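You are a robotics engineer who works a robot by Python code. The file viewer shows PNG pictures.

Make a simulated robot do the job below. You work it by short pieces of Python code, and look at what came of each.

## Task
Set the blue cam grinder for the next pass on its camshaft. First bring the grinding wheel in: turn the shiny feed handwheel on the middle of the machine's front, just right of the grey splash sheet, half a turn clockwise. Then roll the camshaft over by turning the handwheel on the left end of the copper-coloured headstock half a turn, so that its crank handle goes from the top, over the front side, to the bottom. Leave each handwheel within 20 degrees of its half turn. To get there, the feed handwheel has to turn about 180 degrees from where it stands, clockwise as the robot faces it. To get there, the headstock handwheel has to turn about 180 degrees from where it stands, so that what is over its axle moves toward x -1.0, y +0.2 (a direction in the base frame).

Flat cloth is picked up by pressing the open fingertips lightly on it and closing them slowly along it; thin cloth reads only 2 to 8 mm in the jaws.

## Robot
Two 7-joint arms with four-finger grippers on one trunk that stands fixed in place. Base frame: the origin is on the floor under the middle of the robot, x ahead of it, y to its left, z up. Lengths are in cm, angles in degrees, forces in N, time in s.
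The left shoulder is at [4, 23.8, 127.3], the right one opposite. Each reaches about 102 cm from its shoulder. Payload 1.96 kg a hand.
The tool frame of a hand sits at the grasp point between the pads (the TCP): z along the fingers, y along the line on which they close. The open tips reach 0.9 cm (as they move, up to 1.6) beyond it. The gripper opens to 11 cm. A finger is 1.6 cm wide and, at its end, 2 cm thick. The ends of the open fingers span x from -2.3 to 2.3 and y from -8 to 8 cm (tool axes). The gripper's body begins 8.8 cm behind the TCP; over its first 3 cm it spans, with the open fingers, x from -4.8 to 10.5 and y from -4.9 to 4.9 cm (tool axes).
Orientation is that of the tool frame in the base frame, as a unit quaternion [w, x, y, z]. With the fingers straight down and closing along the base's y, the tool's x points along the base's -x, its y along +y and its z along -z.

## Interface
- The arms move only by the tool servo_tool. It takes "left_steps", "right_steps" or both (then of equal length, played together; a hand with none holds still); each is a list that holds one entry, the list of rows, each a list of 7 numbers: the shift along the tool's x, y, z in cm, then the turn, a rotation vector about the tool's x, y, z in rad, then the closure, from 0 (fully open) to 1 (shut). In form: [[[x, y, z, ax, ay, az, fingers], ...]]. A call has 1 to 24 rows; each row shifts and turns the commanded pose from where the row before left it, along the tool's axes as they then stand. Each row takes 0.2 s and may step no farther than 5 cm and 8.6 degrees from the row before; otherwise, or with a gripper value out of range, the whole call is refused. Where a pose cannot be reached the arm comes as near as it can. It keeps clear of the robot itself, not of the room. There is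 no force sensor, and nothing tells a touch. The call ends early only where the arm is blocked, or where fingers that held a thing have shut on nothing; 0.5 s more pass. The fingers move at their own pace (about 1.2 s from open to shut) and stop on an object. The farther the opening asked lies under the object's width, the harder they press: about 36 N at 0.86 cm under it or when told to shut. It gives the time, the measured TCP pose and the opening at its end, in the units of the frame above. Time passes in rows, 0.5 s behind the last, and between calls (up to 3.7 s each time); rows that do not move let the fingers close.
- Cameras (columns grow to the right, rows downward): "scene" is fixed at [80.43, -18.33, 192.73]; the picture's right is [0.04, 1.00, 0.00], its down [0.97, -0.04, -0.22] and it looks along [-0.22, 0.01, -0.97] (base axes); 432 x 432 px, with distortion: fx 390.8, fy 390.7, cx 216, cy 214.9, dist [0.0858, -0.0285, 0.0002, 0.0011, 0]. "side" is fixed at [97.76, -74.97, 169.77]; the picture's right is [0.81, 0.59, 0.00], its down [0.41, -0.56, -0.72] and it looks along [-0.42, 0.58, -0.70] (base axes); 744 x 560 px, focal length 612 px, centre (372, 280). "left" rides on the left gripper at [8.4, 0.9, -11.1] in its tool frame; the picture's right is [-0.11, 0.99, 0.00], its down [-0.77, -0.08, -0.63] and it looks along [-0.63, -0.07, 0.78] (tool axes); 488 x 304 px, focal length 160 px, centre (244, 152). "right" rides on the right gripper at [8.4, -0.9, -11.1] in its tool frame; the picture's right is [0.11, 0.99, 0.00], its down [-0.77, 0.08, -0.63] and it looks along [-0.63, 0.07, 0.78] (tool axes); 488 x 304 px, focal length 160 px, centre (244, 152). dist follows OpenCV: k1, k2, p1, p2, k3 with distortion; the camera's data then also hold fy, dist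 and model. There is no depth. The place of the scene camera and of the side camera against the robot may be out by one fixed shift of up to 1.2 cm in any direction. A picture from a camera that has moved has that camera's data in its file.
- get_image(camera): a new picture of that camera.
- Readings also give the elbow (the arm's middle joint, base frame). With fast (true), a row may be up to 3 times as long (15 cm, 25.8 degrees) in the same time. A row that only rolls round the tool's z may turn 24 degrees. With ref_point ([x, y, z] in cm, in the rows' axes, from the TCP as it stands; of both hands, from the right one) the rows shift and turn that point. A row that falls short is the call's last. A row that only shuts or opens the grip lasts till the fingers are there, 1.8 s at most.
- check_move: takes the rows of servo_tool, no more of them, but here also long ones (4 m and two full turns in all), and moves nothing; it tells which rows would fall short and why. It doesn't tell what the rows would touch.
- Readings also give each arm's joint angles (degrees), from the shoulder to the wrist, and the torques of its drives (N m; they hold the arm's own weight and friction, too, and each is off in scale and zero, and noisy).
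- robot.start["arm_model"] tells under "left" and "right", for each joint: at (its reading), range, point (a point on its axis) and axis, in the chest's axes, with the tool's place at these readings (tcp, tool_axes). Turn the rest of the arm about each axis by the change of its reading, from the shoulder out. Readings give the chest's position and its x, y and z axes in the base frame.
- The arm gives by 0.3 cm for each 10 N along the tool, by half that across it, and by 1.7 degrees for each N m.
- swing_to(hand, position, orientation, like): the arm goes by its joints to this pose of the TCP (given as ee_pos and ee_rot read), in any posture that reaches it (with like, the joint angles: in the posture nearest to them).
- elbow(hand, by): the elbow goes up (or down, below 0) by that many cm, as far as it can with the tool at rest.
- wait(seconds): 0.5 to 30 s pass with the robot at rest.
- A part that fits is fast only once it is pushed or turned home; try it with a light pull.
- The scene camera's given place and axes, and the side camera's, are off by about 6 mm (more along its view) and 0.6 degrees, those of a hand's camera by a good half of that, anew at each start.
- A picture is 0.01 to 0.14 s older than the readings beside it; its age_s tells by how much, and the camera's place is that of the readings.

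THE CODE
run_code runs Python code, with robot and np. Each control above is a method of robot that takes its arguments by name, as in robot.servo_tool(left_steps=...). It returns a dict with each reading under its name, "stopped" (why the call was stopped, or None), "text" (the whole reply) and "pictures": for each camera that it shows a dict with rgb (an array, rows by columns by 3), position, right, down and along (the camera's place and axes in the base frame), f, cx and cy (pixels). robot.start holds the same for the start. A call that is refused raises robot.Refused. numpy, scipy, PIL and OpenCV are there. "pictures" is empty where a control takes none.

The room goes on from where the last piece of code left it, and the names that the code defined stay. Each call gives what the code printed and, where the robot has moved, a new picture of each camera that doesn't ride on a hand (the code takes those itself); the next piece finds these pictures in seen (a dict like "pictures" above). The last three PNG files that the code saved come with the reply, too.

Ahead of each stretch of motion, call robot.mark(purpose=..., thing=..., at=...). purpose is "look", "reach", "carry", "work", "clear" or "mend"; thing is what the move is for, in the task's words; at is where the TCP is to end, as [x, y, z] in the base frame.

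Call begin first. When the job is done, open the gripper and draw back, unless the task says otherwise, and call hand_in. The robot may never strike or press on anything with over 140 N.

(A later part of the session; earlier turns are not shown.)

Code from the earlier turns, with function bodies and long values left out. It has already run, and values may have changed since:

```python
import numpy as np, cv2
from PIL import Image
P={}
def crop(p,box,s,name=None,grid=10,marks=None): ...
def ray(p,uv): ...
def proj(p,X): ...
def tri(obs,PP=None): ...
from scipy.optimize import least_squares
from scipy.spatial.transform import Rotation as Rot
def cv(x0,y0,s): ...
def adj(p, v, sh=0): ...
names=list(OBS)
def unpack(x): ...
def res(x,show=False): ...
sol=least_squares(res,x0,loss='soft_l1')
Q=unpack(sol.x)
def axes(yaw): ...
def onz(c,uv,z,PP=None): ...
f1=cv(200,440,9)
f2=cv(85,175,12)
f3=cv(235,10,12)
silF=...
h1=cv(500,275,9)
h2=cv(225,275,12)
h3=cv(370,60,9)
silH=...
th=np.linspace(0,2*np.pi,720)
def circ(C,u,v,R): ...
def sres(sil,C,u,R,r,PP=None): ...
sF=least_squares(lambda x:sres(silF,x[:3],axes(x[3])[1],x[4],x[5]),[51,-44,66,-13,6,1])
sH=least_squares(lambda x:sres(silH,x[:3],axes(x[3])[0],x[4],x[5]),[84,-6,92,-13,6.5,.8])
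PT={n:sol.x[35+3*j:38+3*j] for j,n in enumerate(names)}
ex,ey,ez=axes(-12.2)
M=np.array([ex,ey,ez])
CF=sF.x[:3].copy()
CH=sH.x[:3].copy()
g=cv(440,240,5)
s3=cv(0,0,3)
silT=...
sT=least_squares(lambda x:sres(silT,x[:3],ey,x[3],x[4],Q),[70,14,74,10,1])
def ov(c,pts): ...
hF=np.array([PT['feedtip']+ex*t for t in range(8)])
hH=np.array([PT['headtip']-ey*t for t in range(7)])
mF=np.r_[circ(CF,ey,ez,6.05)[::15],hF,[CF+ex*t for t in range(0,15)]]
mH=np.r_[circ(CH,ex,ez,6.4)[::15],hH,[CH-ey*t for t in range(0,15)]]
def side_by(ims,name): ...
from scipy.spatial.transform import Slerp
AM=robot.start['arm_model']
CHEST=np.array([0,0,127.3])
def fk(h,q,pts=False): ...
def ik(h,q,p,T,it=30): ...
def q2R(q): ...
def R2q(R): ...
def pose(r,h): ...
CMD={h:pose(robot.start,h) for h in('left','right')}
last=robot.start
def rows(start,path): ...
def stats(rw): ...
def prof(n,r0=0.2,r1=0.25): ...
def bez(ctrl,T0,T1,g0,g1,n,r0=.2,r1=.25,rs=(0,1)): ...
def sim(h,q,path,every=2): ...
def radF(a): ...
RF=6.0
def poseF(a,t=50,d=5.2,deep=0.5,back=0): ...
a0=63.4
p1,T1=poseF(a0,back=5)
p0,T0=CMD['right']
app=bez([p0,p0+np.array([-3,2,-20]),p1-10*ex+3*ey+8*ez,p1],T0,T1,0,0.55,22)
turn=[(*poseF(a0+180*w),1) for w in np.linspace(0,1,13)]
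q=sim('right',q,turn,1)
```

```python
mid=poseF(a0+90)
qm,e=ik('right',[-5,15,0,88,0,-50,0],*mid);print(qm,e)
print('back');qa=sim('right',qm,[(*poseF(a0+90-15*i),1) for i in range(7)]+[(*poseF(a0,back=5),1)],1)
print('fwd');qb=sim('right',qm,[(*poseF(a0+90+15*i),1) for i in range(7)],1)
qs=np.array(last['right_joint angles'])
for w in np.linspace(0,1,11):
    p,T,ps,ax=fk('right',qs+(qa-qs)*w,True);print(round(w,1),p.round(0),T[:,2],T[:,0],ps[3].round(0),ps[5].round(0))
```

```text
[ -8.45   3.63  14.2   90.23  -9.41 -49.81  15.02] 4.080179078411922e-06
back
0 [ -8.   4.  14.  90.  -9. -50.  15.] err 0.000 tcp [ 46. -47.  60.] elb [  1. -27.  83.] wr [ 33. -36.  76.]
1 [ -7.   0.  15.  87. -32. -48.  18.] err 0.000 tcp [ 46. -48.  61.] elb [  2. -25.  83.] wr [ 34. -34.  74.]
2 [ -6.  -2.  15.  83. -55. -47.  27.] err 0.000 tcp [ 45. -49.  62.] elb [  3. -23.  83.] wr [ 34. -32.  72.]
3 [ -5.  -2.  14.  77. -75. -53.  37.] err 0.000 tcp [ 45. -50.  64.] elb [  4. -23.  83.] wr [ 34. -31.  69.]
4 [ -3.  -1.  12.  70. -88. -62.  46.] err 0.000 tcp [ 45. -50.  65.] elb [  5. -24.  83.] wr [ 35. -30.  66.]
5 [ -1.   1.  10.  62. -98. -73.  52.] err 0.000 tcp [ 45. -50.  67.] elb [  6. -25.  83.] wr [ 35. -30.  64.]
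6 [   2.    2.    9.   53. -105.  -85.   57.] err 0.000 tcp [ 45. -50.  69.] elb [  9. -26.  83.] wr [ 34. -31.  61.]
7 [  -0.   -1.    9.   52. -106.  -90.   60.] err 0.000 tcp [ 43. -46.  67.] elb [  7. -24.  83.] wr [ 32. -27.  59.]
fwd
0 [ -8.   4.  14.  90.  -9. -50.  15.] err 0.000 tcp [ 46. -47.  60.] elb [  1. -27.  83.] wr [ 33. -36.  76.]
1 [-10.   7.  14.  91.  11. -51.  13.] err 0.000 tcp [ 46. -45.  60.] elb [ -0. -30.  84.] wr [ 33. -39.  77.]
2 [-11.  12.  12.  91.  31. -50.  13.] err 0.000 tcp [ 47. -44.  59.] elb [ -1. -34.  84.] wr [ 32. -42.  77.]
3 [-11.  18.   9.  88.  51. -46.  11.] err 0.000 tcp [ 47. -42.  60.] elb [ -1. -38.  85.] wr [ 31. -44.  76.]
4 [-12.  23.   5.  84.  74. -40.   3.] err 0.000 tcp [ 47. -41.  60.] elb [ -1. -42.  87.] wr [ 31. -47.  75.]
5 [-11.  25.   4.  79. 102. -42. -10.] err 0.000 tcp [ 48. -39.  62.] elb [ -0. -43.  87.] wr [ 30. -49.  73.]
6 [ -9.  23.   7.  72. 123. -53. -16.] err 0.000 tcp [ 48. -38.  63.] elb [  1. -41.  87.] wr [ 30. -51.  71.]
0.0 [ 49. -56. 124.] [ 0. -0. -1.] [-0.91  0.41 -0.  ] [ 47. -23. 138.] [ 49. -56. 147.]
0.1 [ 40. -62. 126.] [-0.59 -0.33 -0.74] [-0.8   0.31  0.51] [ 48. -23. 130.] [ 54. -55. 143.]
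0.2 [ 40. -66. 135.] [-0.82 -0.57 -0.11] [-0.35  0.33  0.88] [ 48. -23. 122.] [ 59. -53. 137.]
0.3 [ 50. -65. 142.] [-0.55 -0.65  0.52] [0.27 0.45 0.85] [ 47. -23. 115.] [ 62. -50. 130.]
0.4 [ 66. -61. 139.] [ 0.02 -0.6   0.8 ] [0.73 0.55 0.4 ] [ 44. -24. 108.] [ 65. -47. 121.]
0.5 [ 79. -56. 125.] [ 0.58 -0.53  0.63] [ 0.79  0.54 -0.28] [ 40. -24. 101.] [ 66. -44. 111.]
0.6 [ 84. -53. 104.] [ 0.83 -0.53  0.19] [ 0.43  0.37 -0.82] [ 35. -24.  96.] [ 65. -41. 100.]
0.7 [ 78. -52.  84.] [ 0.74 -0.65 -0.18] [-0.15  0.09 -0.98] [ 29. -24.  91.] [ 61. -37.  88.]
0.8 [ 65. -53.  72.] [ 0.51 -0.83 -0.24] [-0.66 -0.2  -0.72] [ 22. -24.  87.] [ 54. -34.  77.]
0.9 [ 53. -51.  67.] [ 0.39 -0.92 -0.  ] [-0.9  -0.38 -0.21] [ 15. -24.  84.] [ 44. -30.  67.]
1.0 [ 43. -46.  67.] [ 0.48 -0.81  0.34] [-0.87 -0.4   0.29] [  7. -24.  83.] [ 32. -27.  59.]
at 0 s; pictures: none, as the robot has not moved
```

```python
def poseF(a,b,t=45,d=5.2,deep=0.5,back=0):
    r=radF(b);t=np.radians(t)
    z=np.cos(t)*ex+np.sin(t)*r;x=np.sin(t)*ex-np.cos(t)*r
    T=np.array([x,np.cross(z,x),z]).T
    return CF+RF*radF(a)-d*ex+(deep-back)*z,T
for t,b0,b1 in[(42,60,150),(42,50,160)]:
    p1,T1=poseF(a0,b0,t,back=6)
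    p0,T0=CMD['right']
    print(p1,T1,np.degrees(Rot.from_matrix(T0.T@T1).magnitude()))
    app=bez([p0,p0+np.array([-3,2,-20]),p1-6*ex+2*ey+10*ez,p1],T0,T1,0,0.55,24,.12,.18)
    print(stats(rows(CMD['right'],app)))
    q=sim('right',last['right_joint angles'],app)
    turn=[(*poseF(a0+180*w,b0+(b1-b0)*w,t),1) for w in np.linspace(0,1,12)]
    q=sim('right',q,turn,1)
    print(robot.check_move(right_steps=[rows(CMD['right'],app[1::2]+turn)])['text'])
```

```text
[ 41.77 -45.19  66.64] [[ 0.79  0.11  0.6 ]
 [ 0.49  0.49 -0.72]
 [-0.37  0.87  0.33]] 133.17099890525444
(24, np.float64(2.9379221636121957), np.float64(6.52340078547115))
0 [102.  -6.  75.  95.  29. 132.  63.] err 0.000 tcp [ 49. -56. 124.] elb [ 47. -23. 137.] wr [ 49. -56. 146.]
2 [ 97.  -7.  74. 105.  40. 132.  62.] err 0.000 tcp [ 48. -55. 120.] elb [ 48. -22. 133.] wr [ 45. -55. 142.]
4 [ 90.  -8.  76. 119.  55. 134.  59.] err 0.000 tcp [ 47. -54. 114.] elb [ 48. -21. 128.] wr [ 39. -53. 135.]
6 [ 82. -10.  81. 130.  71. 139.  57.] err 0.000 tcp [ 46. -53. 108.] elb [ 48. -19. 121.] wr [ 34. -51. 128.]
8 [ 70. -12.  87. 138.  92. 145.  60.] err 0.000 tcp [ 45. -52. 103.] elb [ 45. -18. 112.] wr [ 30. -47. 119.]
10 [ 59. -18.  97. 140. 127. 135.  78.] err 0.000 tcp [ 43. -50.  97.] elb [ 41. -13. 105.] wr [ 26. -44. 110.]
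12 [ 60. -21. 116. 136. 160. 121.  82.] err 0.000 tcp [ 42. -49.  92.] elb [ 40. -11. 105.] wr [ 23. -40. 101.]
14 [ 70.  -9. 146. 127. 163. 135.  50.] err 0.033 tcp [ 41. -47.  86.] elb [ 44. -18. 110.] wr [ 22. -38.  92.]
16 [ 66.  -5. 146. 114. 163. 144.  37.] err 0.347 tcp [ 40. -46.  80.] elb [ 43. -22. 107.] wr [ 24. -41.  86.]
18 [ 60.  -3. 146.  97. 163. 152.  26.] err 0.566 tcp [ 40. -45.  75.] elb [ 41. -23. 103.] wr [ 26. -43.  78.]
20 [ 51.  -2. 146.  76. 163. 154.  19.] err 0.682 tcp [ 41. -45.  69.] elb [ 37. -24.  97.] wr [ 29. -42.  69.]
22 [ 45.  -1. 146.  61. 163. 151.  17.] err 0.743 tcp [ 42. -45.  67.] elb [ 33. -25.  94.] wr [ 30. -40.  63.]
23 [ 44.  -1. 146.  59. 163. 151.  17.] err 0.753 tcp [ 42. -45.  67.] elb [ 33. -25.  93.] wr [ 30. -40.  62.]
0 [ 47.   3. 146.  60. 163. 143.  22.] err 0.768 tcp [ 45. -50.  69.] elb [ 34. -28.  95.] wr [ 33. -44.  65.]
1 [ 48.   3. 146.  61. 163. 136.  32.] err 0.857 tcp [ 45. -50.  67.] elb [ 35. -28.  96.] wr [ 32. -45.  66.]
2 [ 48.   4. 146.  64. 163. 129.  42.] err 0.929 tcp [ 45. -50.  65.] elb [ 35. -28.  96.] wr [ 32. -46.  66.]
3 [ 50.   4. 146.  66. 163. 122.  52.] err 0.982 tcp [ 45. -50.  64.] elb [ 36. -28.  97.] wr [ 32. -46.  67.]
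4 [ 51.   3. 146.  70. 163. 115.  62.] err 1.016 tcp [ 46. -49.  62.] elb [ 37. -28.  98.] wr [ 31. -46.  69.]
5 [ 53.   2. 146.  74. 163. 107.  73.] err 1.030 tcp [ 46. -48.  61.] elb [ 38. -28.  99.] wr [ 32. -46.  70.]
6 [ 56.   1. 146.  78. 163. 100.  84.] err 1.018 tcp [ 46. -46.  60.] elb [ 39. -26. 100.] wr [ 32. -45.  72.]
7 [ 58.  -2. 146.  83. 163.  93.  98.] err 0.974 tcp [ 46. -45.  60.] elb [ 40. -24. 101.] wr [ 32. -43.  73.]
8 [ 59.  -6. 146.  87. 163.  85. 114.] err 0.900 tcp [ 47. -43.  60.] elb [ 41. -21. 102.] wr [ 32. -40.  75.]
9 [ 61. -11. 146.  91. 163.  79. 132.] err 0.813 tcp [ 47. -41.  60.] elb [ 41. -17. 103.] wr [ 32. -36.  75.]
10 [ 62. -15. 146.  95. 163.  75. 150.] err 0.722 tcp [ 47. -40.  61.] elb [ 41. -14. 104.] wr [ 32. -32.  77.]
11 [ 63. -18. 146.  98. 163.  74. 165.] err 0.602 tcp [ 48. -39.  63.] elb [ 41. -12. 106.] wr [ 32. -31.  78.]
right hand would fall short: row 8, 9, 10, 11, 12, 13, 14, 15, 16, 17, 18, 19, 20, 21, 22, 23, 24 (row 8: joint 3, 5 at its end (1 is at the shoulder); short by 3.0 cm and 7.0 degrees; another posture of the arm reaches the last pose)
[ 41.69 -45.55  66.11] [[ 0.77  0.14  0.62]
 [ 0.42  0.63 -0.66]
 [-0.48  0.77  0.43]] 132.04188974407583
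(24, np.float64(2.9596761652571484), np.float64(6.46809120869043))
0 [102.  -6.  75.  95.  29. 132.  63.] err 0.000 tcp [ 49. -56. 124.] elb [ 47. -23. 137.] wr [ 49. -56. 146.]
2 [ 96.  -7.  74. 106.  41. 132.  61.] err 0.000 tcp [ 48. -55. 120.] elb [ 48. -22. 133.] wr [ 45. -55. 142.]
4 [ 89.  -9.  76. 119.  56. 133.  58.] err 0.000 tcp [ 47. -54. 114.] elb [ 48. -20. 128.] wr [ 39. -53. 135.]
6 [ 81. -10.  82. 131.  73. 138.  54.] err 0.000 tcp [ 46. -53. 108.] elb [ 48. -19. 121.] wr [ 34. -50. 127.]
8 [ 70. -13.  89. 138.  95. 144.  57.] err 0.000 tcp [ 45. -52. 103.] elb [ 45. -17. 112.] wr [ 29. -47. 119.]
10 [ 61. -17. 100. 140. 130. 135.  71.] err 0.000 tcp [ 43. -50.  97.] elb [ 41. -14. 106.] wr [ 25. -44. 110.]
12 [ 60. -20. 119. 135. 161. 124.  72.] err 0.000 tcp [ 42. -49.  91.] elb [ 40. -11. 105.] wr [ 23. -41. 100.]
14 [ 68.  -9. 146. 124. 163. 139.  41.] err 0.027 tcp [ 41. -47.  86.] elb [ 44. -19. 108.] wr [ 21. -38.  90.]
16 [ 63.  -5. 146. 110. 163. 149.  28.] err 0.306 tcp [ 40. -46.  80.] elb [ 42. -22. 105.] wr [ 23. -41.  83.]
18 [ 56.  -4. 146.  91. 163. 156.  16.] err 0.478 tcp [ 40. -45.  74.] elb [ 39. -23. 100.] wr [ 26. -42.  74.]
20 [ 46.  -2. 146.  67. 163. 158.   8.] err 0.566 tcp [ 41. -45.  69.] elb [ 34. -24.  95.] wr [ 28. -41.  65.]
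22 [ 38.  -0. 146.  50. 163. 154.   5.] err 0.637 tcp [ 42. -45.  66.] elb [ 29. -25.  91.] wr [ 29. -39.  59.]
23 [ 37.  -0. 146.  47. 163. 153.   5.] err 0.651 tcp [ 42. -46.  66.] elb [ 29. -26.  90.] wr [ 29. -38.  58.]
0 [ 42.   3. 146.  50. 163. 147.  10.] err 0.674 tcp [ 45. -50.  69.] elb [ 31. -28.  93.] wr [ 32. -43.  62.]
1 [ 43.   3. 146.  53. 163. 140.  22.] err 0.802 tcp [ 45. -50.  67.] elb [ 32. -28.  93.] wr [ 32. -44.  63.]
2 [ 45.   3. 146.  57. 163. 132.  35.] err 0.902 tcp [ 45. -50.  65.] elb [ 33. -28.  94.] wr [ 32. -45.  64.]
3 [ 47.   3. 146.  62. 163. 125.  46.] err 0.974 tcp [ 45. -50.  64.] elb [ 34. -28.  95.] wr [ 31. -45.  65.]
4 [ 50.   3. 146.  67. 163. 117.  58.] err 1.018 tcp [ 46. -49.  62.] elb [ 36. -28.  97.] wr [ 31. -46.  67.]
5 [ 53.   2. 146.  73. 163. 108.  71.] err 1.033 tcp [ 46. -48.  61.] elb [ 38. -28.  99.] wr [ 32. -46.  70.]
6 [ 56.   1. 146.  79. 163.  99.  86.] err 1.011 tcp [ 46. -46.  60.] elb [ 39. -26. 100.] wr [ 32. -45.  72.]
7 [ 58.  -2. 146.  84. 163.  90. 104.] err 0.943 tcp [ 46. -45.  60.] elb [ 40. -24. 102.] wr [ 32. -42.  74.]
8 [ 60.  -7. 146.  88. 163.  82. 124.] err 0.841 tcp [ 47. -43.  60.] elb [ 41. -20. 103.] wr [ 32. -38.  75.]
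9 [ 61. -12. 146.  92. 163.  76. 145.] err 0.727 tcp [ 47. -41.  60.] elb [ 41. -16. 104.] wr [ 32. -35.  76.]
10 [ 62. -15. 146.  96. 163.  74. 163.] err 0.585 tcp [ 47. -40.  61.] elb [ 41. -14. 105.] wr [ 32. -33.  77.]
11 [ 65. -14. 146.  98. 163.  77. 171.] err 0.394 tcp [ 48. -39.  63.] elb [ 42. -15. 106.] wr [ 33. -34.  79.]
right hand would fall short: row 8, 9, 10, 11, 12, 13, 14, 15, 16, 17, 18, 19, 20, 21, 22, 23, 24 (row 8: joint 3, 5 at its end (1 is at the shoulder); short by 2.9 cm and 6.0 degrees; another posture of the arm reaches the last pose)
at 0 s; pictures: scene, side
```

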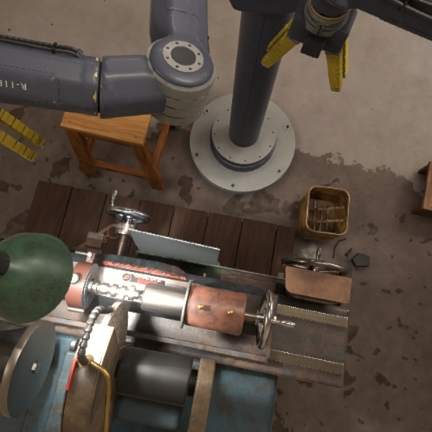

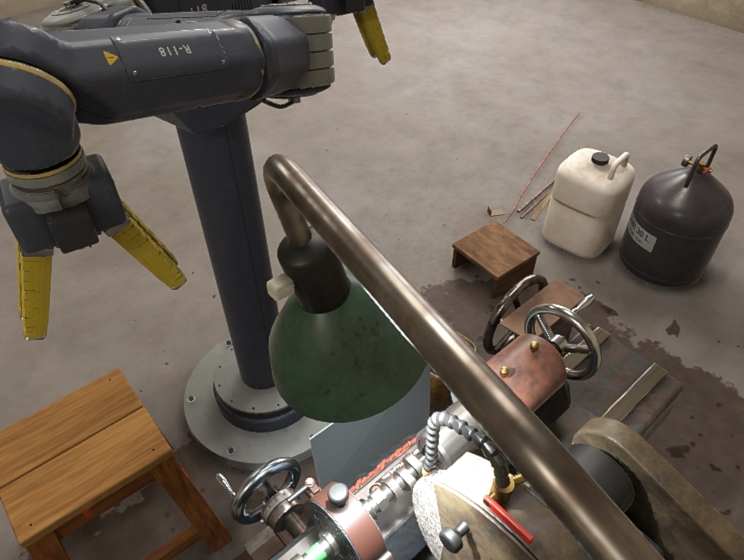

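```python
from math import comb
def bz(c,u):
    c=np.array(c,float);k=len(c)-1;u=np.atleast_1d(u)
    return sum(np.outer(comb(k,i)*u**i*(1-u)**(k-i),c[i]) for i in range(k+1))
def swing(a,b):
    v=np.cross(a,b);s=np.linalg.norm(v)
    return np.eye(3) if s<1e-9 else Rot.from_rotvec(v/s*np.arctan2(s,a@b)).as_matrix()
def path2(ctrl,T0,T1,zmid,g0,g1,n,r0=.15,r1=.2,wind=0):
    u=np.linspace(0,1,400);B=bz(ctrl,u)
    s=np.r_[0,np.cumsum(np.linalg.norm(np.diff(B,axis=0),axis=1))];s/=s[-1]
    W=np.minimum(prof(n,r0,r1),1)
    Z=bz([T0[:,2]]+list(zmid)+[T1[:,2]],W);Z/=np.linalg.norm(Z,axis=1)[:,None]
    Ts=[];T=T0
    for z in Z:T=swing(T[:,2],z)@T;Ts.append(T)
    tw=Rot.from_matrix(T.T@T1).as_rotvec()[2]+2*np.pi*wind
    return [(np.array([np.interp(w,s,B[:,j]) for j in range(3)]),T@Rot.from_rotvec([0,0,tw*w]).as_matrix(),g0+(g1-g0)*w) for w,T in zip(W,Ts)]
t,b0,b1=42,60,150
p1,T1=poseF(a0,b0,t,back=6)
for zmid in([],[[0,-.3,-1]],[[-.3,-.2,-1],[.1,-.5,-.7]]):
    app=path2([p0,p0+np.array([0,0,-20]),p1-1*ex-3*ey+15*ez,p1],T0,T1,zmid,0,0.55,24,.12,.18)
    print(stats(rows(CMD['right'],app)))
    q=sim('right',last['right_joint angles'],app)
    turn=[(*poseF(a0+180*w,b0+(b1-b0)*w,t),1) for w in np.linspace(0,1,12)]
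    q=sim('right',q,turn,2)
    print(robot.check_move(right_steps=[rows(CMD['right'],app[1::2]+turn)])['text'])
```

```text
(24, np.float64(2.904666375740818), np.float64(9.144470001468092))
0 [101.  -6.  75.  95.  29. 132.  64.] err 0.000 tcp [ 49. -56. 124.] elb [ 47. -23. 137.] wr [ 49. -56. 146.]
2 [ 94.  -7.  71. 101.  37. 132.  67.] err 0.000 tcp [ 49. -56. 120.] elb [ 48. -22. 131.] wr [ 48. -54. 142.]
4 [ 82.  -9.  67. 111.  50. 134.  73.] err 0.000 tcp [ 48. -55. 114.] elb [ 48. -20. 122.] wr [ 45. -52. 136.]
6 [ 67. -11.  61. 121.  65. 136.  83.] err 0.000 tcp [ 48. -55. 108.] elb [ 45. -19. 112.] wr [ 42. -48. 129.]
8 [ 45. -10.  51. 130.  88. 137. 107.] err 0.000 tcp [ 47. -54. 103.] elb [ 37. -19.  98.] wr [ 38. -44. 121.]
10 [ 22. -11.  41. 135. 121. 110. 152.] err 0.000 tcp [ 46. -52.  97.] elb [ 22. -18.  87.] wr [ 34. -39. 112.]
12 [ 14. -22.  51. 131. 149.  62. 171.] err 0.149 tcp [ 44. -51.  91.] elb [ 16. -10.  87.] wr [ 31. -37. 102.]
14 [  8. -22.  55. 122. 163.  25. 171.] err 0.628 tcp [ 43. -50.  86.] elb [ 12. -10.  86.] wr [ 29. -39.  93.]
16 [ -1. -22.  46. 103. 163. -13. 171.] err 1.111 tcp [ 42. -48.  80.] elb [ 5. -9. 85.] wr [ 29. -34.  80.]
18 [  18.   11.   78.   15.  163. -163.  171.] err 2.481 tcp [ 42. -47.  75.] elb [ 18. -36.  87.] wr [ 29. -48.  57.]
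20 [  22.    3.  121.   11.  163. -163.  171.] err 2.363 tcp [ 42. -46.  70.] elb [ 19. -29.  86.] wr [ 30. -34.  54.]
22 [ -65.   69.  142.    3.  154. -145.   64.] err 2.964 tcp [ 42. -45.  67.] elb [-10. -66. 124.] wr [-22. -98. 117.]
23 [ 79. 146.  80.   3.   1. -35. -43.] err 4.816 tcp [ 42. -45.  67.] elb [-34. -46. 135.] wr [-61. -66. 140.]
0 [  45.  144.  -23.    3. -133.  163. -171.] err 4.297 tcp [ 45. -50.  69.] elb [-19. -51. 154.] wr [-40. -70. 174.]
2 [ -65.  100.   23.    3.  -60.  163. -171.] err 3.113 tcp [ 45. -50.  65.] elb [ 13. -67. 128.] wr [  18. -101.  132.]
4 [ -65.  106.  -42.    3. -117.  163. -171.] err 3.705 tcp [ 46. -49.  62.] elb [ 14. -67. 129.] wr [  23. -100.  135.]
6 [ -65.  111.   29.    3.  -58.  163. -171.] err 3.160 tcp [ 46. -46.  60.] elb [ 21. -65. 132.] wr [ 31. -97. 138.]
8 [ -65.   99.  -51.    3. -122.  163. -171.] err 4.033 tcp [ 47. -43.  60.] elb [  9. -68. 127.] wr [  15. -102.  131.]
10 [ -65.  113.   30.    3.  -61.  163. -171.] err 3.028 tcp [ 47. -40.  61.] elb [ 22. -64. 132.] wr [ 33. -96. 139.]
11 [ -65.   94.   18.    3.  -74.  163. -171.] err 2.772 tcp [ 48. -39.  63.] elb [  9. -68. 126.] wr [  10. -102.  128.]
right hand would fall short: row 6, 7, 8, 9, 10, 11, 12, 13, 14, 15, 16, 17, 18, 19, 20, 21, 22, 23, 24 (row 6: the arm would meet the robot's body; short by 0.9 cm and 3.0 degrees; another posture of the arm reaches the last pose)
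(24, np.float64(2.904666375740818), np.float64(10.86116512857246))
0 [101.  -5.  75.  95.  28. 132.  64.] err 0.000 tcp [ 49. -56. 124.] elb [ 47. -23. 137.] wr [ 49. -56. 146.]
2 [ 94.  -6.  72.  99.  34. 133.  69.] err 0.000 tcp [ 49. -56. 120.] elb [ 48. -22. 132.] wr [ 49. -55. 142.]
4 [ 83.  -8.  68. 105.  42. 135.  76.] err 0.000 tcp [ 48. -55. 114.] elb [ 48. -21. 123.] wr [ 48. -53. 137.]
6 [ 72.  -9.  63. 112.  51. 137.  86.] err 0.000 tcp [ 48. -55. 108.] elb [ 46. -20. 115.] wr [ 47. -50. 131.]
8 [ 58. -10.  57. 118.  62. 141.  99.] err 0.000 tcp [ 47. -54. 103.] elb [ 42. -19. 105.] wr [ 44. -47. 124.]
10 [ 39.  -9.  46. 124.  77. 144. 121.] err 0.000 tcp [ 46. -52.  97.] elb [ 33. -19.  94.] wr [ 42. -43. 118.]
12 [ 16.  -2.  29. 128. 102. 133. 165.] err 0.000 tcp [ 44. -51.  91.] elb [ 19. -24.  85.] wr [ 38. -39. 110.]
14 [ 27. -22.  63. 129. 135.  66. 171.] err 0.464 tcp [ 43. -50.  86.] elb [ 24. -10.  90.] wr [ 33. -41. 103.]
16 [ 22. -22.  71. 123. 163.  27. 171.] err 0.922 tcp [ 42. -48.  80.] elb [ 21. -10.  89.] wr [ 29. -43.  96.]
18 [  1. -22.  49.  88. 163. -31. 171.] err 1.394 tcp [ 42. -47.  75.] elb [  7. -10.  85.] wr [ 30. -32.  72.]
20 [  17.   19.  124.   10.  163. -163.  171.] err 2.778 tcp [ 42. -46.  70.] elb [ 14. -41.  88.] wr [ 22. -54.  57.]
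22 [ -26.   47.  138.    3.  156. -157.  137.] err 3.343 tcp [ 42. -45.  67.] elb [-11. -58. 102.] wr [-20. -82.  80.]
23 [ 78. 117.  91.   3.  13. -88. -33.] err 3.469 tcp [ 42. -45.  67.] elb [-19. -62. 132.] wr [-33. -93. 135.]
0 [  46.  146.    1.    3. -111.  163. -171.] err 4.500 tcp [ 45. -50.  69.] elb [-20. -49. 155.] wr [-42. -68. 174.]
2 [ -65.   96.    9.    3.  -78.  163. -171.] err 3.127 tcp [ 45. -50.  65.] elb [ 10. -68. 126.] wr [  12. -102.  129.]
4 [ -65.  115.  -29.    3. -111.  163. -171.] err 3.322 tcp [ 46. -49.  62.] elb [ 21. -65. 132.] wr [ 34. -96. 139.]
6 [ -65.  101.   32.    3.  -49.  163. -171.] err 3.148 tcp [ 46. -46.  60.] elb [ 14. -67. 129.] wr [  19. -101.  133.]
8 [ -65.  112.  -42.    3. -120.  163. -171.] err 3.675 tcp [ 47. -43.  60.] elb [ 18. -66. 131.] wr [ 30. -97. 138.]
10 [ -65.  102.   36.    3.  -48.  163. -171.] err 3.107 tcp [ 47. -40.  61.] elb [ 15. -67. 130.] wr [  21. -101.  133.]
11 [ -65.   93.  -14.    3. -104.  163. -171.] err 3.420 tcp [ 48. -39.  63.] elb [  7. -68. 125.] wr [   8. -102.  127.]
right hand would fall short: row 7, 8, 9, 10, 11, 12, 13, 14, 15, 16, 17, 18, 19, 20, 21, 22, 23, 24 (row 7: the arm would meet the robot's body; short by 1.4 cm and 4.0 degrees; another posture of the arm reaches the last pose)
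(24, np.float64(2.904666375740817), np.float64(12.148697938300426))
0 [101.  -5.  75.  94.  28. 132.  64.] err 0.000 tcp [ 49. -56. 124.] elb [ 47. -23. 137.] wr [ 49. -56. 146.]
2 [ 94.  -6.  72.  97.  31. 133.  71.] err 0.000 tcp [ 49. -56. 120.] elb [ 48. -22. 131.] wr [ 50. -55. 142.]
4 [ 83.  -8.  67. 101.  37. 135.  80.] err 0.000 tcp [ 48. -55. 114.] elb [ 48. -21. 123.] wr [ 51. -53. 136.]
6 [ 71.  -9.  61. 106.  44. 138.  91.] err 0.000 tcp [ 48. -55. 108.] elb [ 46. -20. 114.] wr [ 50. -50. 130.]
8 [ 58. -10.  54. 112.  52. 142. 104.] err 0.000 tcp [ 47. -54. 103.] elb [ 42. -19. 105.] wr [ 49. -47. 124.]
10 [ 41.  -8.  44. 117.  63. 147. 122.] err 0.000 tcp [ 46. -52.  97.] elb [ 35. -20.  96.] wr [ 46. -43. 118.]
12 [ 19.   1.  25. 122.  79. 152. 154.] err 0.000 tcp [ 44. -51.  91.] elb [ 22. -26.  87.] wr [ 43. -39. 111.]
14 [ 32. -22.  62. 125. 114.  71. 171.] err 0.465 tcp [ 43. -50.  86.] elb [ 28. -10.  92.] wr [ 37. -41. 105.]
16 [ 35. -22.  84. 125. 163.  27. 171.] err 1.012 tcp [ 42. -48.  80.] elb [ 28. -10.  93.] wr [ 28. -44.  98.]
18 [ 11. -22.  62. 100. 163. -14. 171.] err 1.254 tcp [ 42. -47.  75.] elb [ 13. -10.  86.] wr [ 31. -39.  80.]
20 [  16.   21.  116.    3.  162. -163.  168.] err 2.667 tcp [ 42. -46.  70.] elb [ 14. -42.  88.] wr [ 23. -53.  57.]
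22 [   4.   23.  134.    3.  163. -154.  171.] err 2.790 tcp [ 42. -45.  67.] elb [  4. -43.  87.] wr [  7. -55.  55.]
23 [ -65.   87.  146.    3.  163. -152.   16.] err 2.970 tcp [ 42. -45.  67.] elb [  3. -68. 130.] wr [   1. -103.  128.]
0 [ 45. 146.  57.   3.  -6.  80. -50.] err 5.994 tcp [ 45. -50.  69.] elb [-22. -46. 156.] wr [-42. -67. 175.]
2 [ -65.   -0. -146.    3. -163.  163. -171.] err 4.230 tcp [ 45. -50.  65.] elb [-37. -22. 111.] wr [-68. -23.  95.]
4 [ -65.  -22. -146.    3. -163.  163. -171.] err 4.440 tcp [ 46. -49.  62.] elb [-34.  -6. 113.] wr [-62.   7.  98.]
6 [ -65.  -22. -146.    3. -163.  163. -171.] err 4.443 tcp [ 46. -46.  60.] elb [-34.  -6. 113.] wr [-62.   7.  98.]
8 [ -65.  -22. -146.    3. -163.  163. -171.] err 4.440 tcp [ 47. -43.  60.] elb [-34.  -6. 113.] wr [-62.   7.  98.]
10 [ -65.  -22. -146.    3. -163.  163. -171.] err 4.433 tcp [ 47. -40.  61.] elb [-34.  -6. 113.] wr [-62.   7.  98.]
11 [ -65.  -22. -146.    3. -163.  163. -171.] err 4.429 tcp [ 48. -39.  63.] elb [-34.  -6. 113.] wr [-62.   7.  98.]
right hand would fall short: row 7, 8, 9, 10, 11, 12, 13, 14, 15, 16, 17, 18, 19, 20, 21, 22, 23, 24 (row 7: joint 7 at its end (1 is at the shoulder); short by 0.9 cm and 3.0 degrees; another posture of the arm reaches the last pose)
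at 0 s; pictures: scene, side
```

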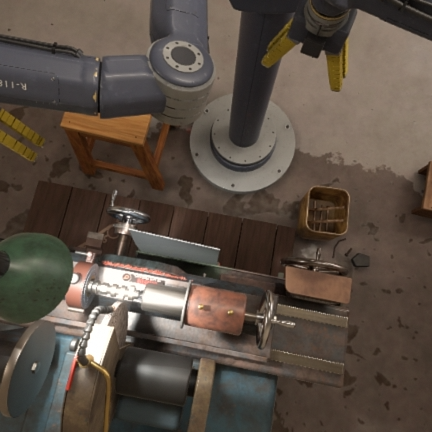

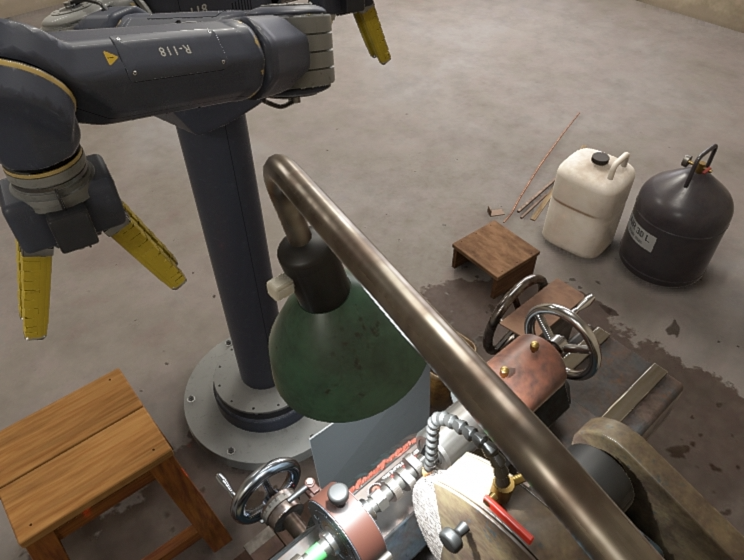

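```python
def poseF(a,b,t=45,d=5.2,deep=0.5,back=0,side=1):
    r=radF(b);t=np.radians(t)
    z=np.cos(t)*ex+np.sin(t)*r;x=side*(np.sin(t)*ex-np.cos(t)*r)
    T=np.array([x,np.cross(z,x),z]).T
    return CF+RF*radF(a)-d*ex+(deep-back)*z,T
def ike(h,q0,p,T,ey_):
    def f(q):
        p0,T0,ps,ax=fk(h,q,True)
        return np.r_[(p-p0),30*Rot.from_matrix(T@T0.T).as_rotvec(),0.05*(ps[3][1]-ey_)]
    s=least_squares(f,q0);return s.x,np.linalg.norm(s.fun[:6])
for t in(35,50,70):
  for yy in(-22,-38):
    q=np.array([0,0,5,52,30,100,0.]);print('t',t,'elbow y',yy)
    for w in np.linspace(0,1,5):
        q,e=ike('right',q,*poseF(a0+180*w,60+100*w,t),yy);print('  ',60+100*w,q.round(0),round(e,2))
```

```text
t 35 elbow y -22
   60.0 [-2. -4. 29. 62.  1. 59. 31.] 0.0
   85.0 [-4. -4. 25. 65. 23. 46. 42.] 0.0
   110.0 [-6. -4. 18. 71. 55. 35. 42.] 0.0
   135.0 [ -9.  -3.  14.  81. 100.  28.  24.] 0.0
   160.0 [-12.  -3.  14.  94. 151.  30.  -7.] 0.0
t 35 elbow y -38
   60.0 [ -4.  20. -22.  62.  50.  88.  -3.] 0.0
   85.0 [ -4.  20. -23.  65.  67.  80.  13.] 0.0
   110.0 [ -5.  20. -24.  71.  85.  71.  26.] 0.0
   135.0 [ -8.  20. -22.  81. 104.  61.  34.] 0.0
   160.0 [-12.  20. -14.  94. 129.  49.  34.] 0.0
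t 50 elbow y -22
   60.0 [ 5. -4. 29. 50.  3. 81. 18.] 0.0
   85.0 [ 1. -4. 20. 58. 36. 65. 22.] 0.0
   110.0 [-2. -3. 13. 69. 72. 54. 17.] 0.0
   135.0 [ -6.  -3.  10.  83. 109.  51.   2.] 0.0
   160.0 [ -8.  -3.  13.  97. 144.  57. -16.] 0.0
t 50 elbow y -38
   60.0 [  9.  22. -44.  50.  56. 122. -17.] 0.0
   85.0 [  5.  21. -38.  58.  75. 106.   1.] 0.0
   110.0 [  2.  21. -33.  69.  94.  92.  12.] 0.0
   135.0 [ -3.  20. -25.  83. 115.  80.  16.] 0.0
   160.0 [ -8.  20. -14.  97. 140.  70.  13.] 0.0
t 70 elbow y -22
   60.0 [ 28.  -2.  90.  14. -63. 121.  12.] 0.15
   85.0 [  48.   -4.  160.   43. -112.  100.   52.] 0.0
   110.0 [  59.   -3.  171.   62. -114.   76.   79.] 0.0
   135.0 [  70.   -3.  172.   80. -124.   52.  110.] 0.0
   160.0 [  79.   -3.  166.   95. -166.   36.  165.] 0.0
t 70 elbow y -38
   60.0 [ 28.  12. -90.  17.  93. 151. -16.] 0.21
   85.0 [ 30.  22. -90.  43. 112. 145.  -3.] 0.0
   110.0 [  51.   22. -133.   62.  180.  116.   46.] 0.0
   135.0 [  65.   21. -150.   80.  204.   85.   81.] 0.0
   160.0 [  79.   20. -166.   95.  200.   54.  119.] 0.0
at 0 s; pictures: none, as the robot has not moved
```

```python
t,b0,b1=40,55,160
pg,Tg=poseF(a0,b0,t)
p0,T0=CMD['right']
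for zmid in([],[[0.1,-.6,-.6]]):
    app=path2([p0,p0+np.array([0,-2,-20]),pg-6*ex-3*ey+18*ez,pg-10*ex+3*ey+1*ez,pg],T0,Tg,zmid,0,0.55,34,.08,.12,wind=-1)
    print(stats(rows(CMD['right'],app)))
    q=sim('right',last['right_joint angles'],app,3)
    turn=[(*poseF(a0+180*w,b0+(b1-b0)*w,t),1) for w in np.linspace(0,1,8)[1:]]
    q=sim('right',q,turn,1)
    print(robot.check_move(right_steps=[rows(CMD['right'],app[1::2]+turn)])['text'])
```

```text
(34, np.float64(1.9673813801565474), np.float64(10.547076432453524))
0 [102.  -6.  75.  95.  29. 132.  62.] err 0.000 tcp [ 49. -56. 124.] elb [ 47. -23. 137.] wr [ 49. -56. 147.]
3 [ 98.  -8.  78. 102.  42. 121.  43.] err 0.000 tcp [ 49. -56. 119.] elb [ 48. -21. 134.] wr [ 47. -55. 142.]
6 [ 94. -11.  82. 112.  59. 109.  18.] err 0.000 tcp [ 48. -56. 113.] elb [ 48. -18. 131.] wr [ 45. -52. 135.]
9 [ 87. -15.  85. 122.  79. 101. -12.] err 0.000 tcp [ 47. -56. 107.] elb [ 48. -15. 125.] wr [ 41. -49. 128.]
12 [ 74. -20.  86. 132. 105.  98. -41.] err 0.000 tcp [ 46. -55. 102.] elb [ 45. -12. 116.] wr [ 36. -45. 120.]
15 [ 44. -22.  74. 137. 136.  93. -50.] err 0.116 tcp [ 44. -53.  96.] elb [ 34. -10.  98.] wr [ 31. -42. 111.]
18 [  7. -22.  49. 132. 159.  59. -33.] err 0.004 tcp [ 42. -52.  91.] elb [ 11. -10.  86.] wr [ 28. -37.  99.]
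21 [ -7. -21.  41. 119. 163.  19. -32.] err 0.000 tcp [ 41. -51.  85.] elb [  1. -10.  85.] wr [ 26. -34.  88.]
24 [ -6. -22.  47. 103. 162. -15. -42.] err 0.081 tcp [ 40. -49.  79.] elb [  2. -10.  85.] wr [ 25. -34.  78.]
27 [  3. -22.  60.  84. 163. -46. -59.] err 0.098 tcp [ 41. -48.  74.] elb [  8. -10.  85.] wr [ 25. -34.  69.]
30 [ 13. -19.  74.  62. 163. -71. -78.] err 0.000 tcp [ 44. -49.  69.] elb [ 15. -13.  86.] wr [ 29. -33.  62.]
33 [ 17. -15.  78.  55. 163. -77. -88.] err 0.000 tcp [ 45. -50.  69.] elb [ 17. -15.  86.] wr [ 31. -34.  60.]
0 [ 17. -17.  77.  58. 161. -65. -81.] err 0.000 tcp [ 45. -50.  66.] elb [ 17. -14.  86.] wr [ 31. -33.  61.]
1 [ 16. -19.  76.  61. 159. -51. -75.] err 0.000 tcp [ 45. -50.  63.] elb [ 17. -12.  86.] wr [ 31. -32.  62.]
2 [ 15. -22.  72.  66. 156. -36. -68.] err 0.003 tcp [ 46. -48.  61.] elb [ 16. -10.  87.] wr [ 32. -30.  64.]
3 [ 11. -22.  64.  73. 156. -19. -61.] err 0.101 tcp [ 46. -46.  60.] elb [ 14. -10.  86.] wr [ 32. -31.  66.]
4 [  6. -22.  53.  80. 156.  -0. -54.] err 0.105 tcp [ 47. -43.  60.] elb [ 10. -10.  86.] wr [ 32. -31.  69.]
5 [ -0. -22.  41.  88. 161.  18. -49.] err 0.000 tcp [ 47. -41.  61.] elb [ 6. -9. 85.] wr [ 32. -29.  73.]
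6 [ -6. -14.  28.  96. 163.  35. -36.] err 0.001 tcp [ 48. -39.  63.] elb [  2. -14.  84.] wr [ 32. -30.  77.]
every row is in reach
(34, np.float64(1.967381380156547), np.float64(9.694321804851523))
0 [102.  -6.  75.  95.  29. 131.  62.] err 0.000 tcp [ 49. -56. 124.] elb [ 47. -23. 137.] wr [ 49. -56. 147.]
3 [ 96.  -9.  76. 101.  41. 121.  46.] err 0.000 tcp [ 49. -56. 119.] elb [ 48. -20. 133.] wr [ 48. -54. 142.]
6 [ 90. -13.  77. 110.  57. 108.  25.] err 0.000 tcp [ 48. -56. 113.] elb [ 48. -17. 128.] wr [ 47. -51. 135.]
9 [ 81. -18.  78. 119.  74.  98.   2.] err 0.000 tcp [ 47. -56. 107.] elb [ 47. -13. 121.] wr [ 44. -47. 128.]
12 [ 67. -22.  75. 126.  93.  92. -20.] err 0.032 tcp [ 46. -55. 102.] elb [ 43. -10. 112.] wr [ 41. -43. 121.]
15 [ 36. -22.  55. 131. 109.  95. -28.] err 0.006 tcp [ 44. -53.  96.] elb [ 31. -10.  95.] wr [ 38. -39. 112.]
18 [ 13. -22.  43. 130. 125.  74. -25.] err 0.000 tcp [ 42. -52.  91.] elb [16. -9. 87.] wr [ 34. -35. 102.]
21 [ -3. -22.  36. 122. 125.  43. -17.] err 0.000 tcp [ 41. -51.  85.] elb [ 5. -9. 85.] wr [ 30. -32.  92.]
24 [ -8. -22.  37. 107.  75.  18.  26.] err 0.009 tcp [ 40. -49.  79.] elb [ 1. -9. 86.] wr [ 28. -30.  81.]
27 [-13.  -9.  22.  87.  35.  46.  37.] err 0.000 tcp [ 41. -48.  74.] elb [ -3. -18.  84.] wr [ 27. -30.  70.]
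30 [-5. -3. 21. 64. 12. 67. 25.] err 0.000 tcp [ 44. -49.  69.] elb [  3. -23.  83.] wr [ 29. -32.  62.]
33 [-0. -1. 22. 55.  6. 73. 18.] err 0.000 tcp [ 45. -50.  69.] elb [  7. -25.  83.] wr [ 31. -34.  60.]
0 [-1. -2. 23. 58. 16. 64. 28.] err 0.000 tcp [ 45. -50.  66.] elb [  6. -23.  83.] wr [ 31. -33.  61.]
1 [-1. -5. 24. 61. 26. 53. 36.] err 0.000 tcp [ 45. -50.  63.] elb [  6. -22.  83.] wr [ 31. -32.  62.]
2 [-2. -8. 27. 66. 38. 41. 41.] err 0.000 tcp [ 46. -48.  61.] elb [  5. -19.  83.] wr [ 32. -30.  64.]
3 [ -2. -13.  32.  72.  51.  26.  42.] err 0.000 tcp [ 46. -46.  60.] elb [  6. -16.  84.] wr [ 32. -29.  66.]
4 [  5. -22.  52.  80.  67.   1.  35.] err 0.094 tcp [ 47. -43.  60.] elb [ 10. -10.  86.] wr [ 32. -30.  69.]
5 [ 20. -22.  78.  92.  46. -29.  64.] err 0.603 tcp [ 47. -41.  61.] elb [ 19. -10.  88.] wr [ 31. -41.  77.]
6 [ 23. -22.  82. 101.  39. -48.  90.] err 0.682 tcp [ 48. -39.  63.] elb [ 21. -10.  89.] wr [ 30. -43.  81.]
every row is in reach
at 0 s; pictures: scene, side
```

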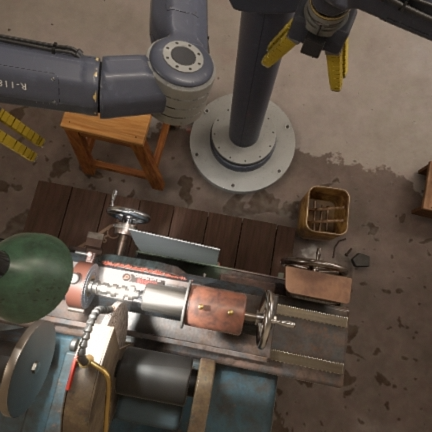

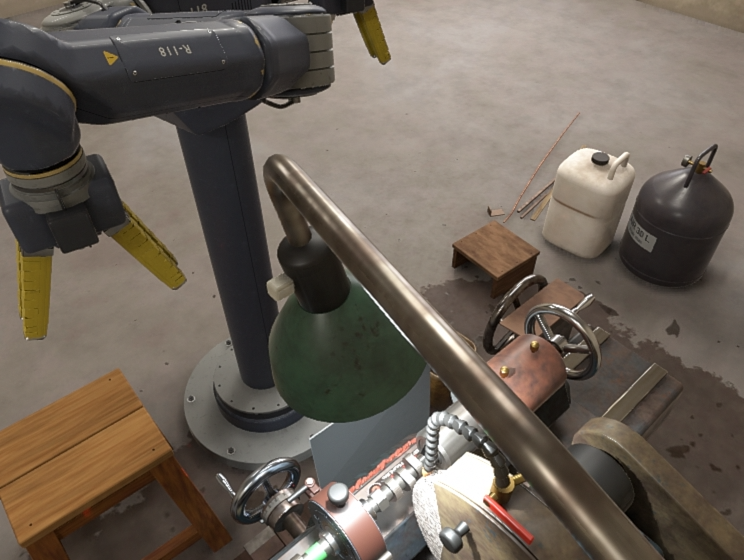

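```python
for t,b0,b1 in[(60,125,200),(65,130,220),(60,115,170),(55,120,190)]:
    print('==',t,b0,b1)
    pg,Tg=poseF(a0,b0,t,side=-1)
    app=path2([p0,p0+np.array([0,0,-20]),pg-12*Tg[:,2],pg],T0,Tg,[],0,0.55,24,.12,.2)
    print(stats(rows(CMD['right'],app)))
    q=sim('right',last['right_joint angles'],app,6)
    turn=[(*poseF(a0+180*w,b0+(b1-b0)*w,t,side=-1),1) for w in np.linspace(0,1,13)[1:]]
    q=sim('right',q,turn,2)
    print(robot.check_move(right_steps=[rows(CMD['right'],app[1::2]+turn)])['text'])
```

```text
== 60 125 200
(24, np.float64(2.8956204782895116), np.float64(3.5687505437992795))
0 [101.  -6.  75.  95.  29. 132.  63.] err 0.000 tcp [ 49. -56. 124.] elb [ 47. -23. 137.] wr [ 49. -56. 146.]
6 [ 75. -14.  68. 115.  61. 123.  58.] err 0.000 tcp [ 48. -54. 108.] elb [ 47. -16. 117.] wr [ 46. -48. 130.]
12 [ 34. -22.  50. 126. 101. 107.  83.] err 0.003 tcp [ 46. -49.  92.] elb [ 29. -10.  93.] wr [ 41. -37. 110.]
18 [  3. -22.  34. 109. 114.  63. 132.] err 0.000 tcp [ 44. -47.  75.] elb [ 9. -9. 86.] wr [ 37. -30.  88.]
23 [  3. -17.  35.  94. 106.  47. 152.] err 0.000 tcp [ 45. -50.  68.] elb [  9. -13.  85.] wr [ 38. -31.  80.]
0 [  3. -15.  35.  94. 116.  50. 147.] err 0.000 tcp [ 45. -50.  67.] elb [  9. -14.  84.] wr [ 37. -33.  80.]
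2 [  2. -11.  35.  94. 133.  55. 142.] err 0.000 tcp [ 45. -50.  64.] elb [  8. -17.  84.] wr [ 37. -36.  79.]
4 [  1.  -9.  34.  92. 146.  61. 139.] err 0.000 tcp [ 46. -48.  61.] elb [  8. -19.  83.] wr [ 36. -38.  79.]
6 [  1.  -7.  34.  92. 158.  66. 137.] err 0.000 tcp [ 46. -45.  59.] elb [  7. -20.  83.] wr [ 36. -39.  79.]
8 [  5. -11.  43.  92. 163.  75. 125.] err 0.051 tcp [ 47. -42.  60.] elb [ 10. -17.  84.] wr [ 36. -40.  79.]
10 [ 15. -18.  62.  94. 163.  90. 105.] err 0.006 tcp [ 47. -39.  61.] elb [ 17. -13.  86.] wr [ 35. -42.  81.]
11 [ 17. -17.  64.  94. 163.  98. 102.] err 0.001 tcp [ 48. -39.  63.] elb [ 18. -13.  86.] wr [ 35. -43.  81.]
right hand would fall short: row 21, 22, 23, 24 (row 21: the arm would meet the robot's body; short by 0.9 cm and 4.0 degrees; another posture of the arm reaches the last pose)
== 65 130 220
(24, np.float64(2.8850754803274827), np.float64(3.1439059410455052))
0 [101.  -6.  75.  95.  29. 132.  63.] err 0.000 tcp [ 49. -56. 124.] elb [ 47. -23. 137.] wr [ 49. -56. 146.]
6 [ 76. -14.  68. 114.  59. 123.  60.] err 0.000 tcp [ 48. -54. 108.] elb [ 47. -16. 118.] wr [ 46. -48. 130.]
12 [ 37. -22.  53. 124.  95. 109.  82.] err 0.001 tcp [ 46. -49.  92.] elb [ 31. -10.  95.] wr [ 42. -38. 111.]
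18 [  7. -21.  35. 109. 112.  71. 128.] err 0.000 tcp [ 44. -47.  75.] elb [ 12. -10.  86.] wr [ 39. -31.  90.]
23 [  5. -16.  35.  95. 109.  57. 146.] err 0.000 tcp [ 45. -50.  68.] elb [ 10. -13.  85.] wr [ 39. -32.  81.]
0 [  5. -14.  36.  96. 120.  60. 140.] err 0.000 tcp [ 45. -50.  67.] elb [ 10. -15.  84.] wr [ 39. -34.  82.]
2 [  5. -10.  38.  95. 137.  68. 133.] err 0.000 tcp [ 45. -50.  63.] elb [ 10. -18.  84.] wr [ 38. -38.  82.]
4 [  5.  -7.  39.  92. 151.  75. 129.] err 0.000 tcp [ 46. -48.  61.] elb [ 10. -20.  83.] wr [ 37. -42.  81.]
6 [  6.  -6.  43.  90. 163.  82. 124.] err 0.003 tcp [ 46. -45.  59.] elb [ 11. -21.  84.] wr [ 37. -44.  80.]
8 [ 14. -11.  59.  87. 163.  96. 107.] err 0.001 tcp [ 47. -42.  60.] elb [ 17. -18.  85.] wr [ 36. -46.  79.]
10 [ 18. -10.  66.  85. 163. 111. 100.] err 0.000 tcp [ 47. -39.  61.] elb [ 19. -19.  86.] wr [ 36. -48.  79.]
11 [ 19.  -9.  68.  84. 163. 118.  97.] err 0.000 tcp [ 48. -38.  63.] elb [ 19. -20.  86.] wr [ 35. -49.  79.]
every row is in reach
== 60 115 170
(24, np.float64(2.9102581385600064), np.float64(4.167134924977496))
0 [101.  -6.  75.  95.  29. 132.  63.] err 0.000 tcp [ 49. -56. 124.] elb [ 47. -23. 137.] wr [ 49. -56. 146.]
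6 [ 74. -15.  67. 116.  62. 122.  59.] err 0.000 tcp [ 48. -54. 108.] elb [ 46. -16. 116.] wr [ 46. -47. 130.]
12 [ 29. -22.  45. 126. 102. 102.  89.] err 0.001 tcp [ 46. -49.  92.] elb [26. -9. 92.] wr [ 41. -35. 109.]
18 [  1. -21.  30. 105. 102.  57. 144.] err 0.000 tcp [ 44. -46.  74.] elb [ 8. -9. 85.] wr [ 37. -27.  85.]
23 [  1. -15.  30.  89.  88.  49. 167.] err 0.000 tcp [ 45. -50.  68.] elb [  8. -14.  84.] wr [ 38. -30.  77.]
0 [  2. -14.  31.  89.  95.  48. 164.] err 0.000 tcp [ 45. -50.  67.] elb [  8. -15.  84.] wr [ 38. -31.  77.]
2 [  2. -13.  32.  87. 108.  48. 160.] err 0.000 tcp [ 45. -50.  64.] elb [  8. -16.  84.] wr [ 37. -32.  76.]
4 [  1. -12.  31.  87. 120.  49. 156.] err 0.000 tcp [ 46. -48.  61.] elb [  8. -17.  84.] wr [ 37. -33.  76.]
6 [  1. -11.  30.  88. 130.  53. 152.] err 0.000 tcp [ 46. -45.  60.] elb [  8. -17.  84.] wr [ 37. -32.  76.]
8 [  0. -12.  29.  91. 139.  59. 147.] err 0.000 tcp [ 47. -42.  60.] elb [  7. -17.  84.] wr [ 37. -32.  78.]
10 [ -0. -11.  28.  96. 147.  68. 143.] err 0.000 tcp [ 47. -40.  61.] elb [  7. -17.  84.] wr [ 37. -32.  80.]
11 [ -0. -11.  27.  99. 150.  73. 141.] err 0.000 tcp [ 48. -39.  63.] elb [  7. -17.  84.] wr [ 37. -33.  82.]
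every row is in reach
== 55 120 190
(24, np.float64(2.9055856244645155), np.float64(4.012827414100263))
0 [101.  -6.  75.  95.  29. 132.  63.] err 0.000 tcp [ 49. -56. 124.] elb [ 47. -23. 137.] wr [ 49. -56. 146.]
6 [ 75. -14.  68. 117.  63. 122.  57.] err 0.000 tcp [ 48. -54. 108.] elb [ 46. -16. 117.] wr [ 45. -48. 130.]
12 [ 30. -22.  49. 128. 106. 104.  84.] err 0.002 tcp [ 46. -49.  92.] elb [ 27. -10.  92.] wr [ 39. -37. 109.]
18 [  0. -22.  33. 109. 116.  53. 136.] err 0.000 tcp [ 44. -46.  75.] elb [ 7. -9. 86.] wr [ 35. -29.  86.]
23 [  2. -18.  37.  93. 102.  36. 160.] err 0.000 tcp [ 45. -50.  68.] elb [  8. -12.  85.] wr [ 36. -31.  78.]
0 [  2. -17.  37.  93. 113.  38. 154.] err 0.000 tcp [ 45. -50.  67.] elb [  8. -13.  84.] wr [ 36. -33.  78.]
2 [  0. -13.  35.  92. 129.  44. 148.] err 0.000 tcp [ 45. -50.  64.] elb [  7. -16.  84.] wr [ 35. -35.  77.]
4 [ -1. -10.  32.  91. 143.  49. 145.] err 0.000 tcp [ 46. -48.  61.] elb [  6. -18.  83.] wr [ 35. -36.  77.]
6 [ -2.  -8.  31.  91. 154.  54. 144.] err 0.000 tcp [ 46. -45.  60.] elb [  5. -20.  83.] wr [ 35. -37.  77.]
8 [ -3.  -6.  29.  93. 163.  61. 143.] err 0.026 tcp [ 47. -42.  60.] elb [  5. -21.  83.] wr [ 35. -37.  78.]
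10 [  2. -13.  41.  96. 163.  72. 126.] err 0.169 tcp [ 47. -40.  61.] elb [  8. -16.  84.] wr [ 34. -38.  80.]
11 [ 15. -22.  63.  98. 163.  83. 104.] err 0.083 tcp [ 48. -39.  63.] elb [ 16. -10.  87.] wr [ 34. -39.  81.]
right hand would fall short: row 22, 23, 24 (row 22: joint 5 at its end (1 is at the shoulder); short by 1.6 cm and 5.0 degrees; another posture of the arm reaches the last pose)
at 0 s; pictures: scene, side
```

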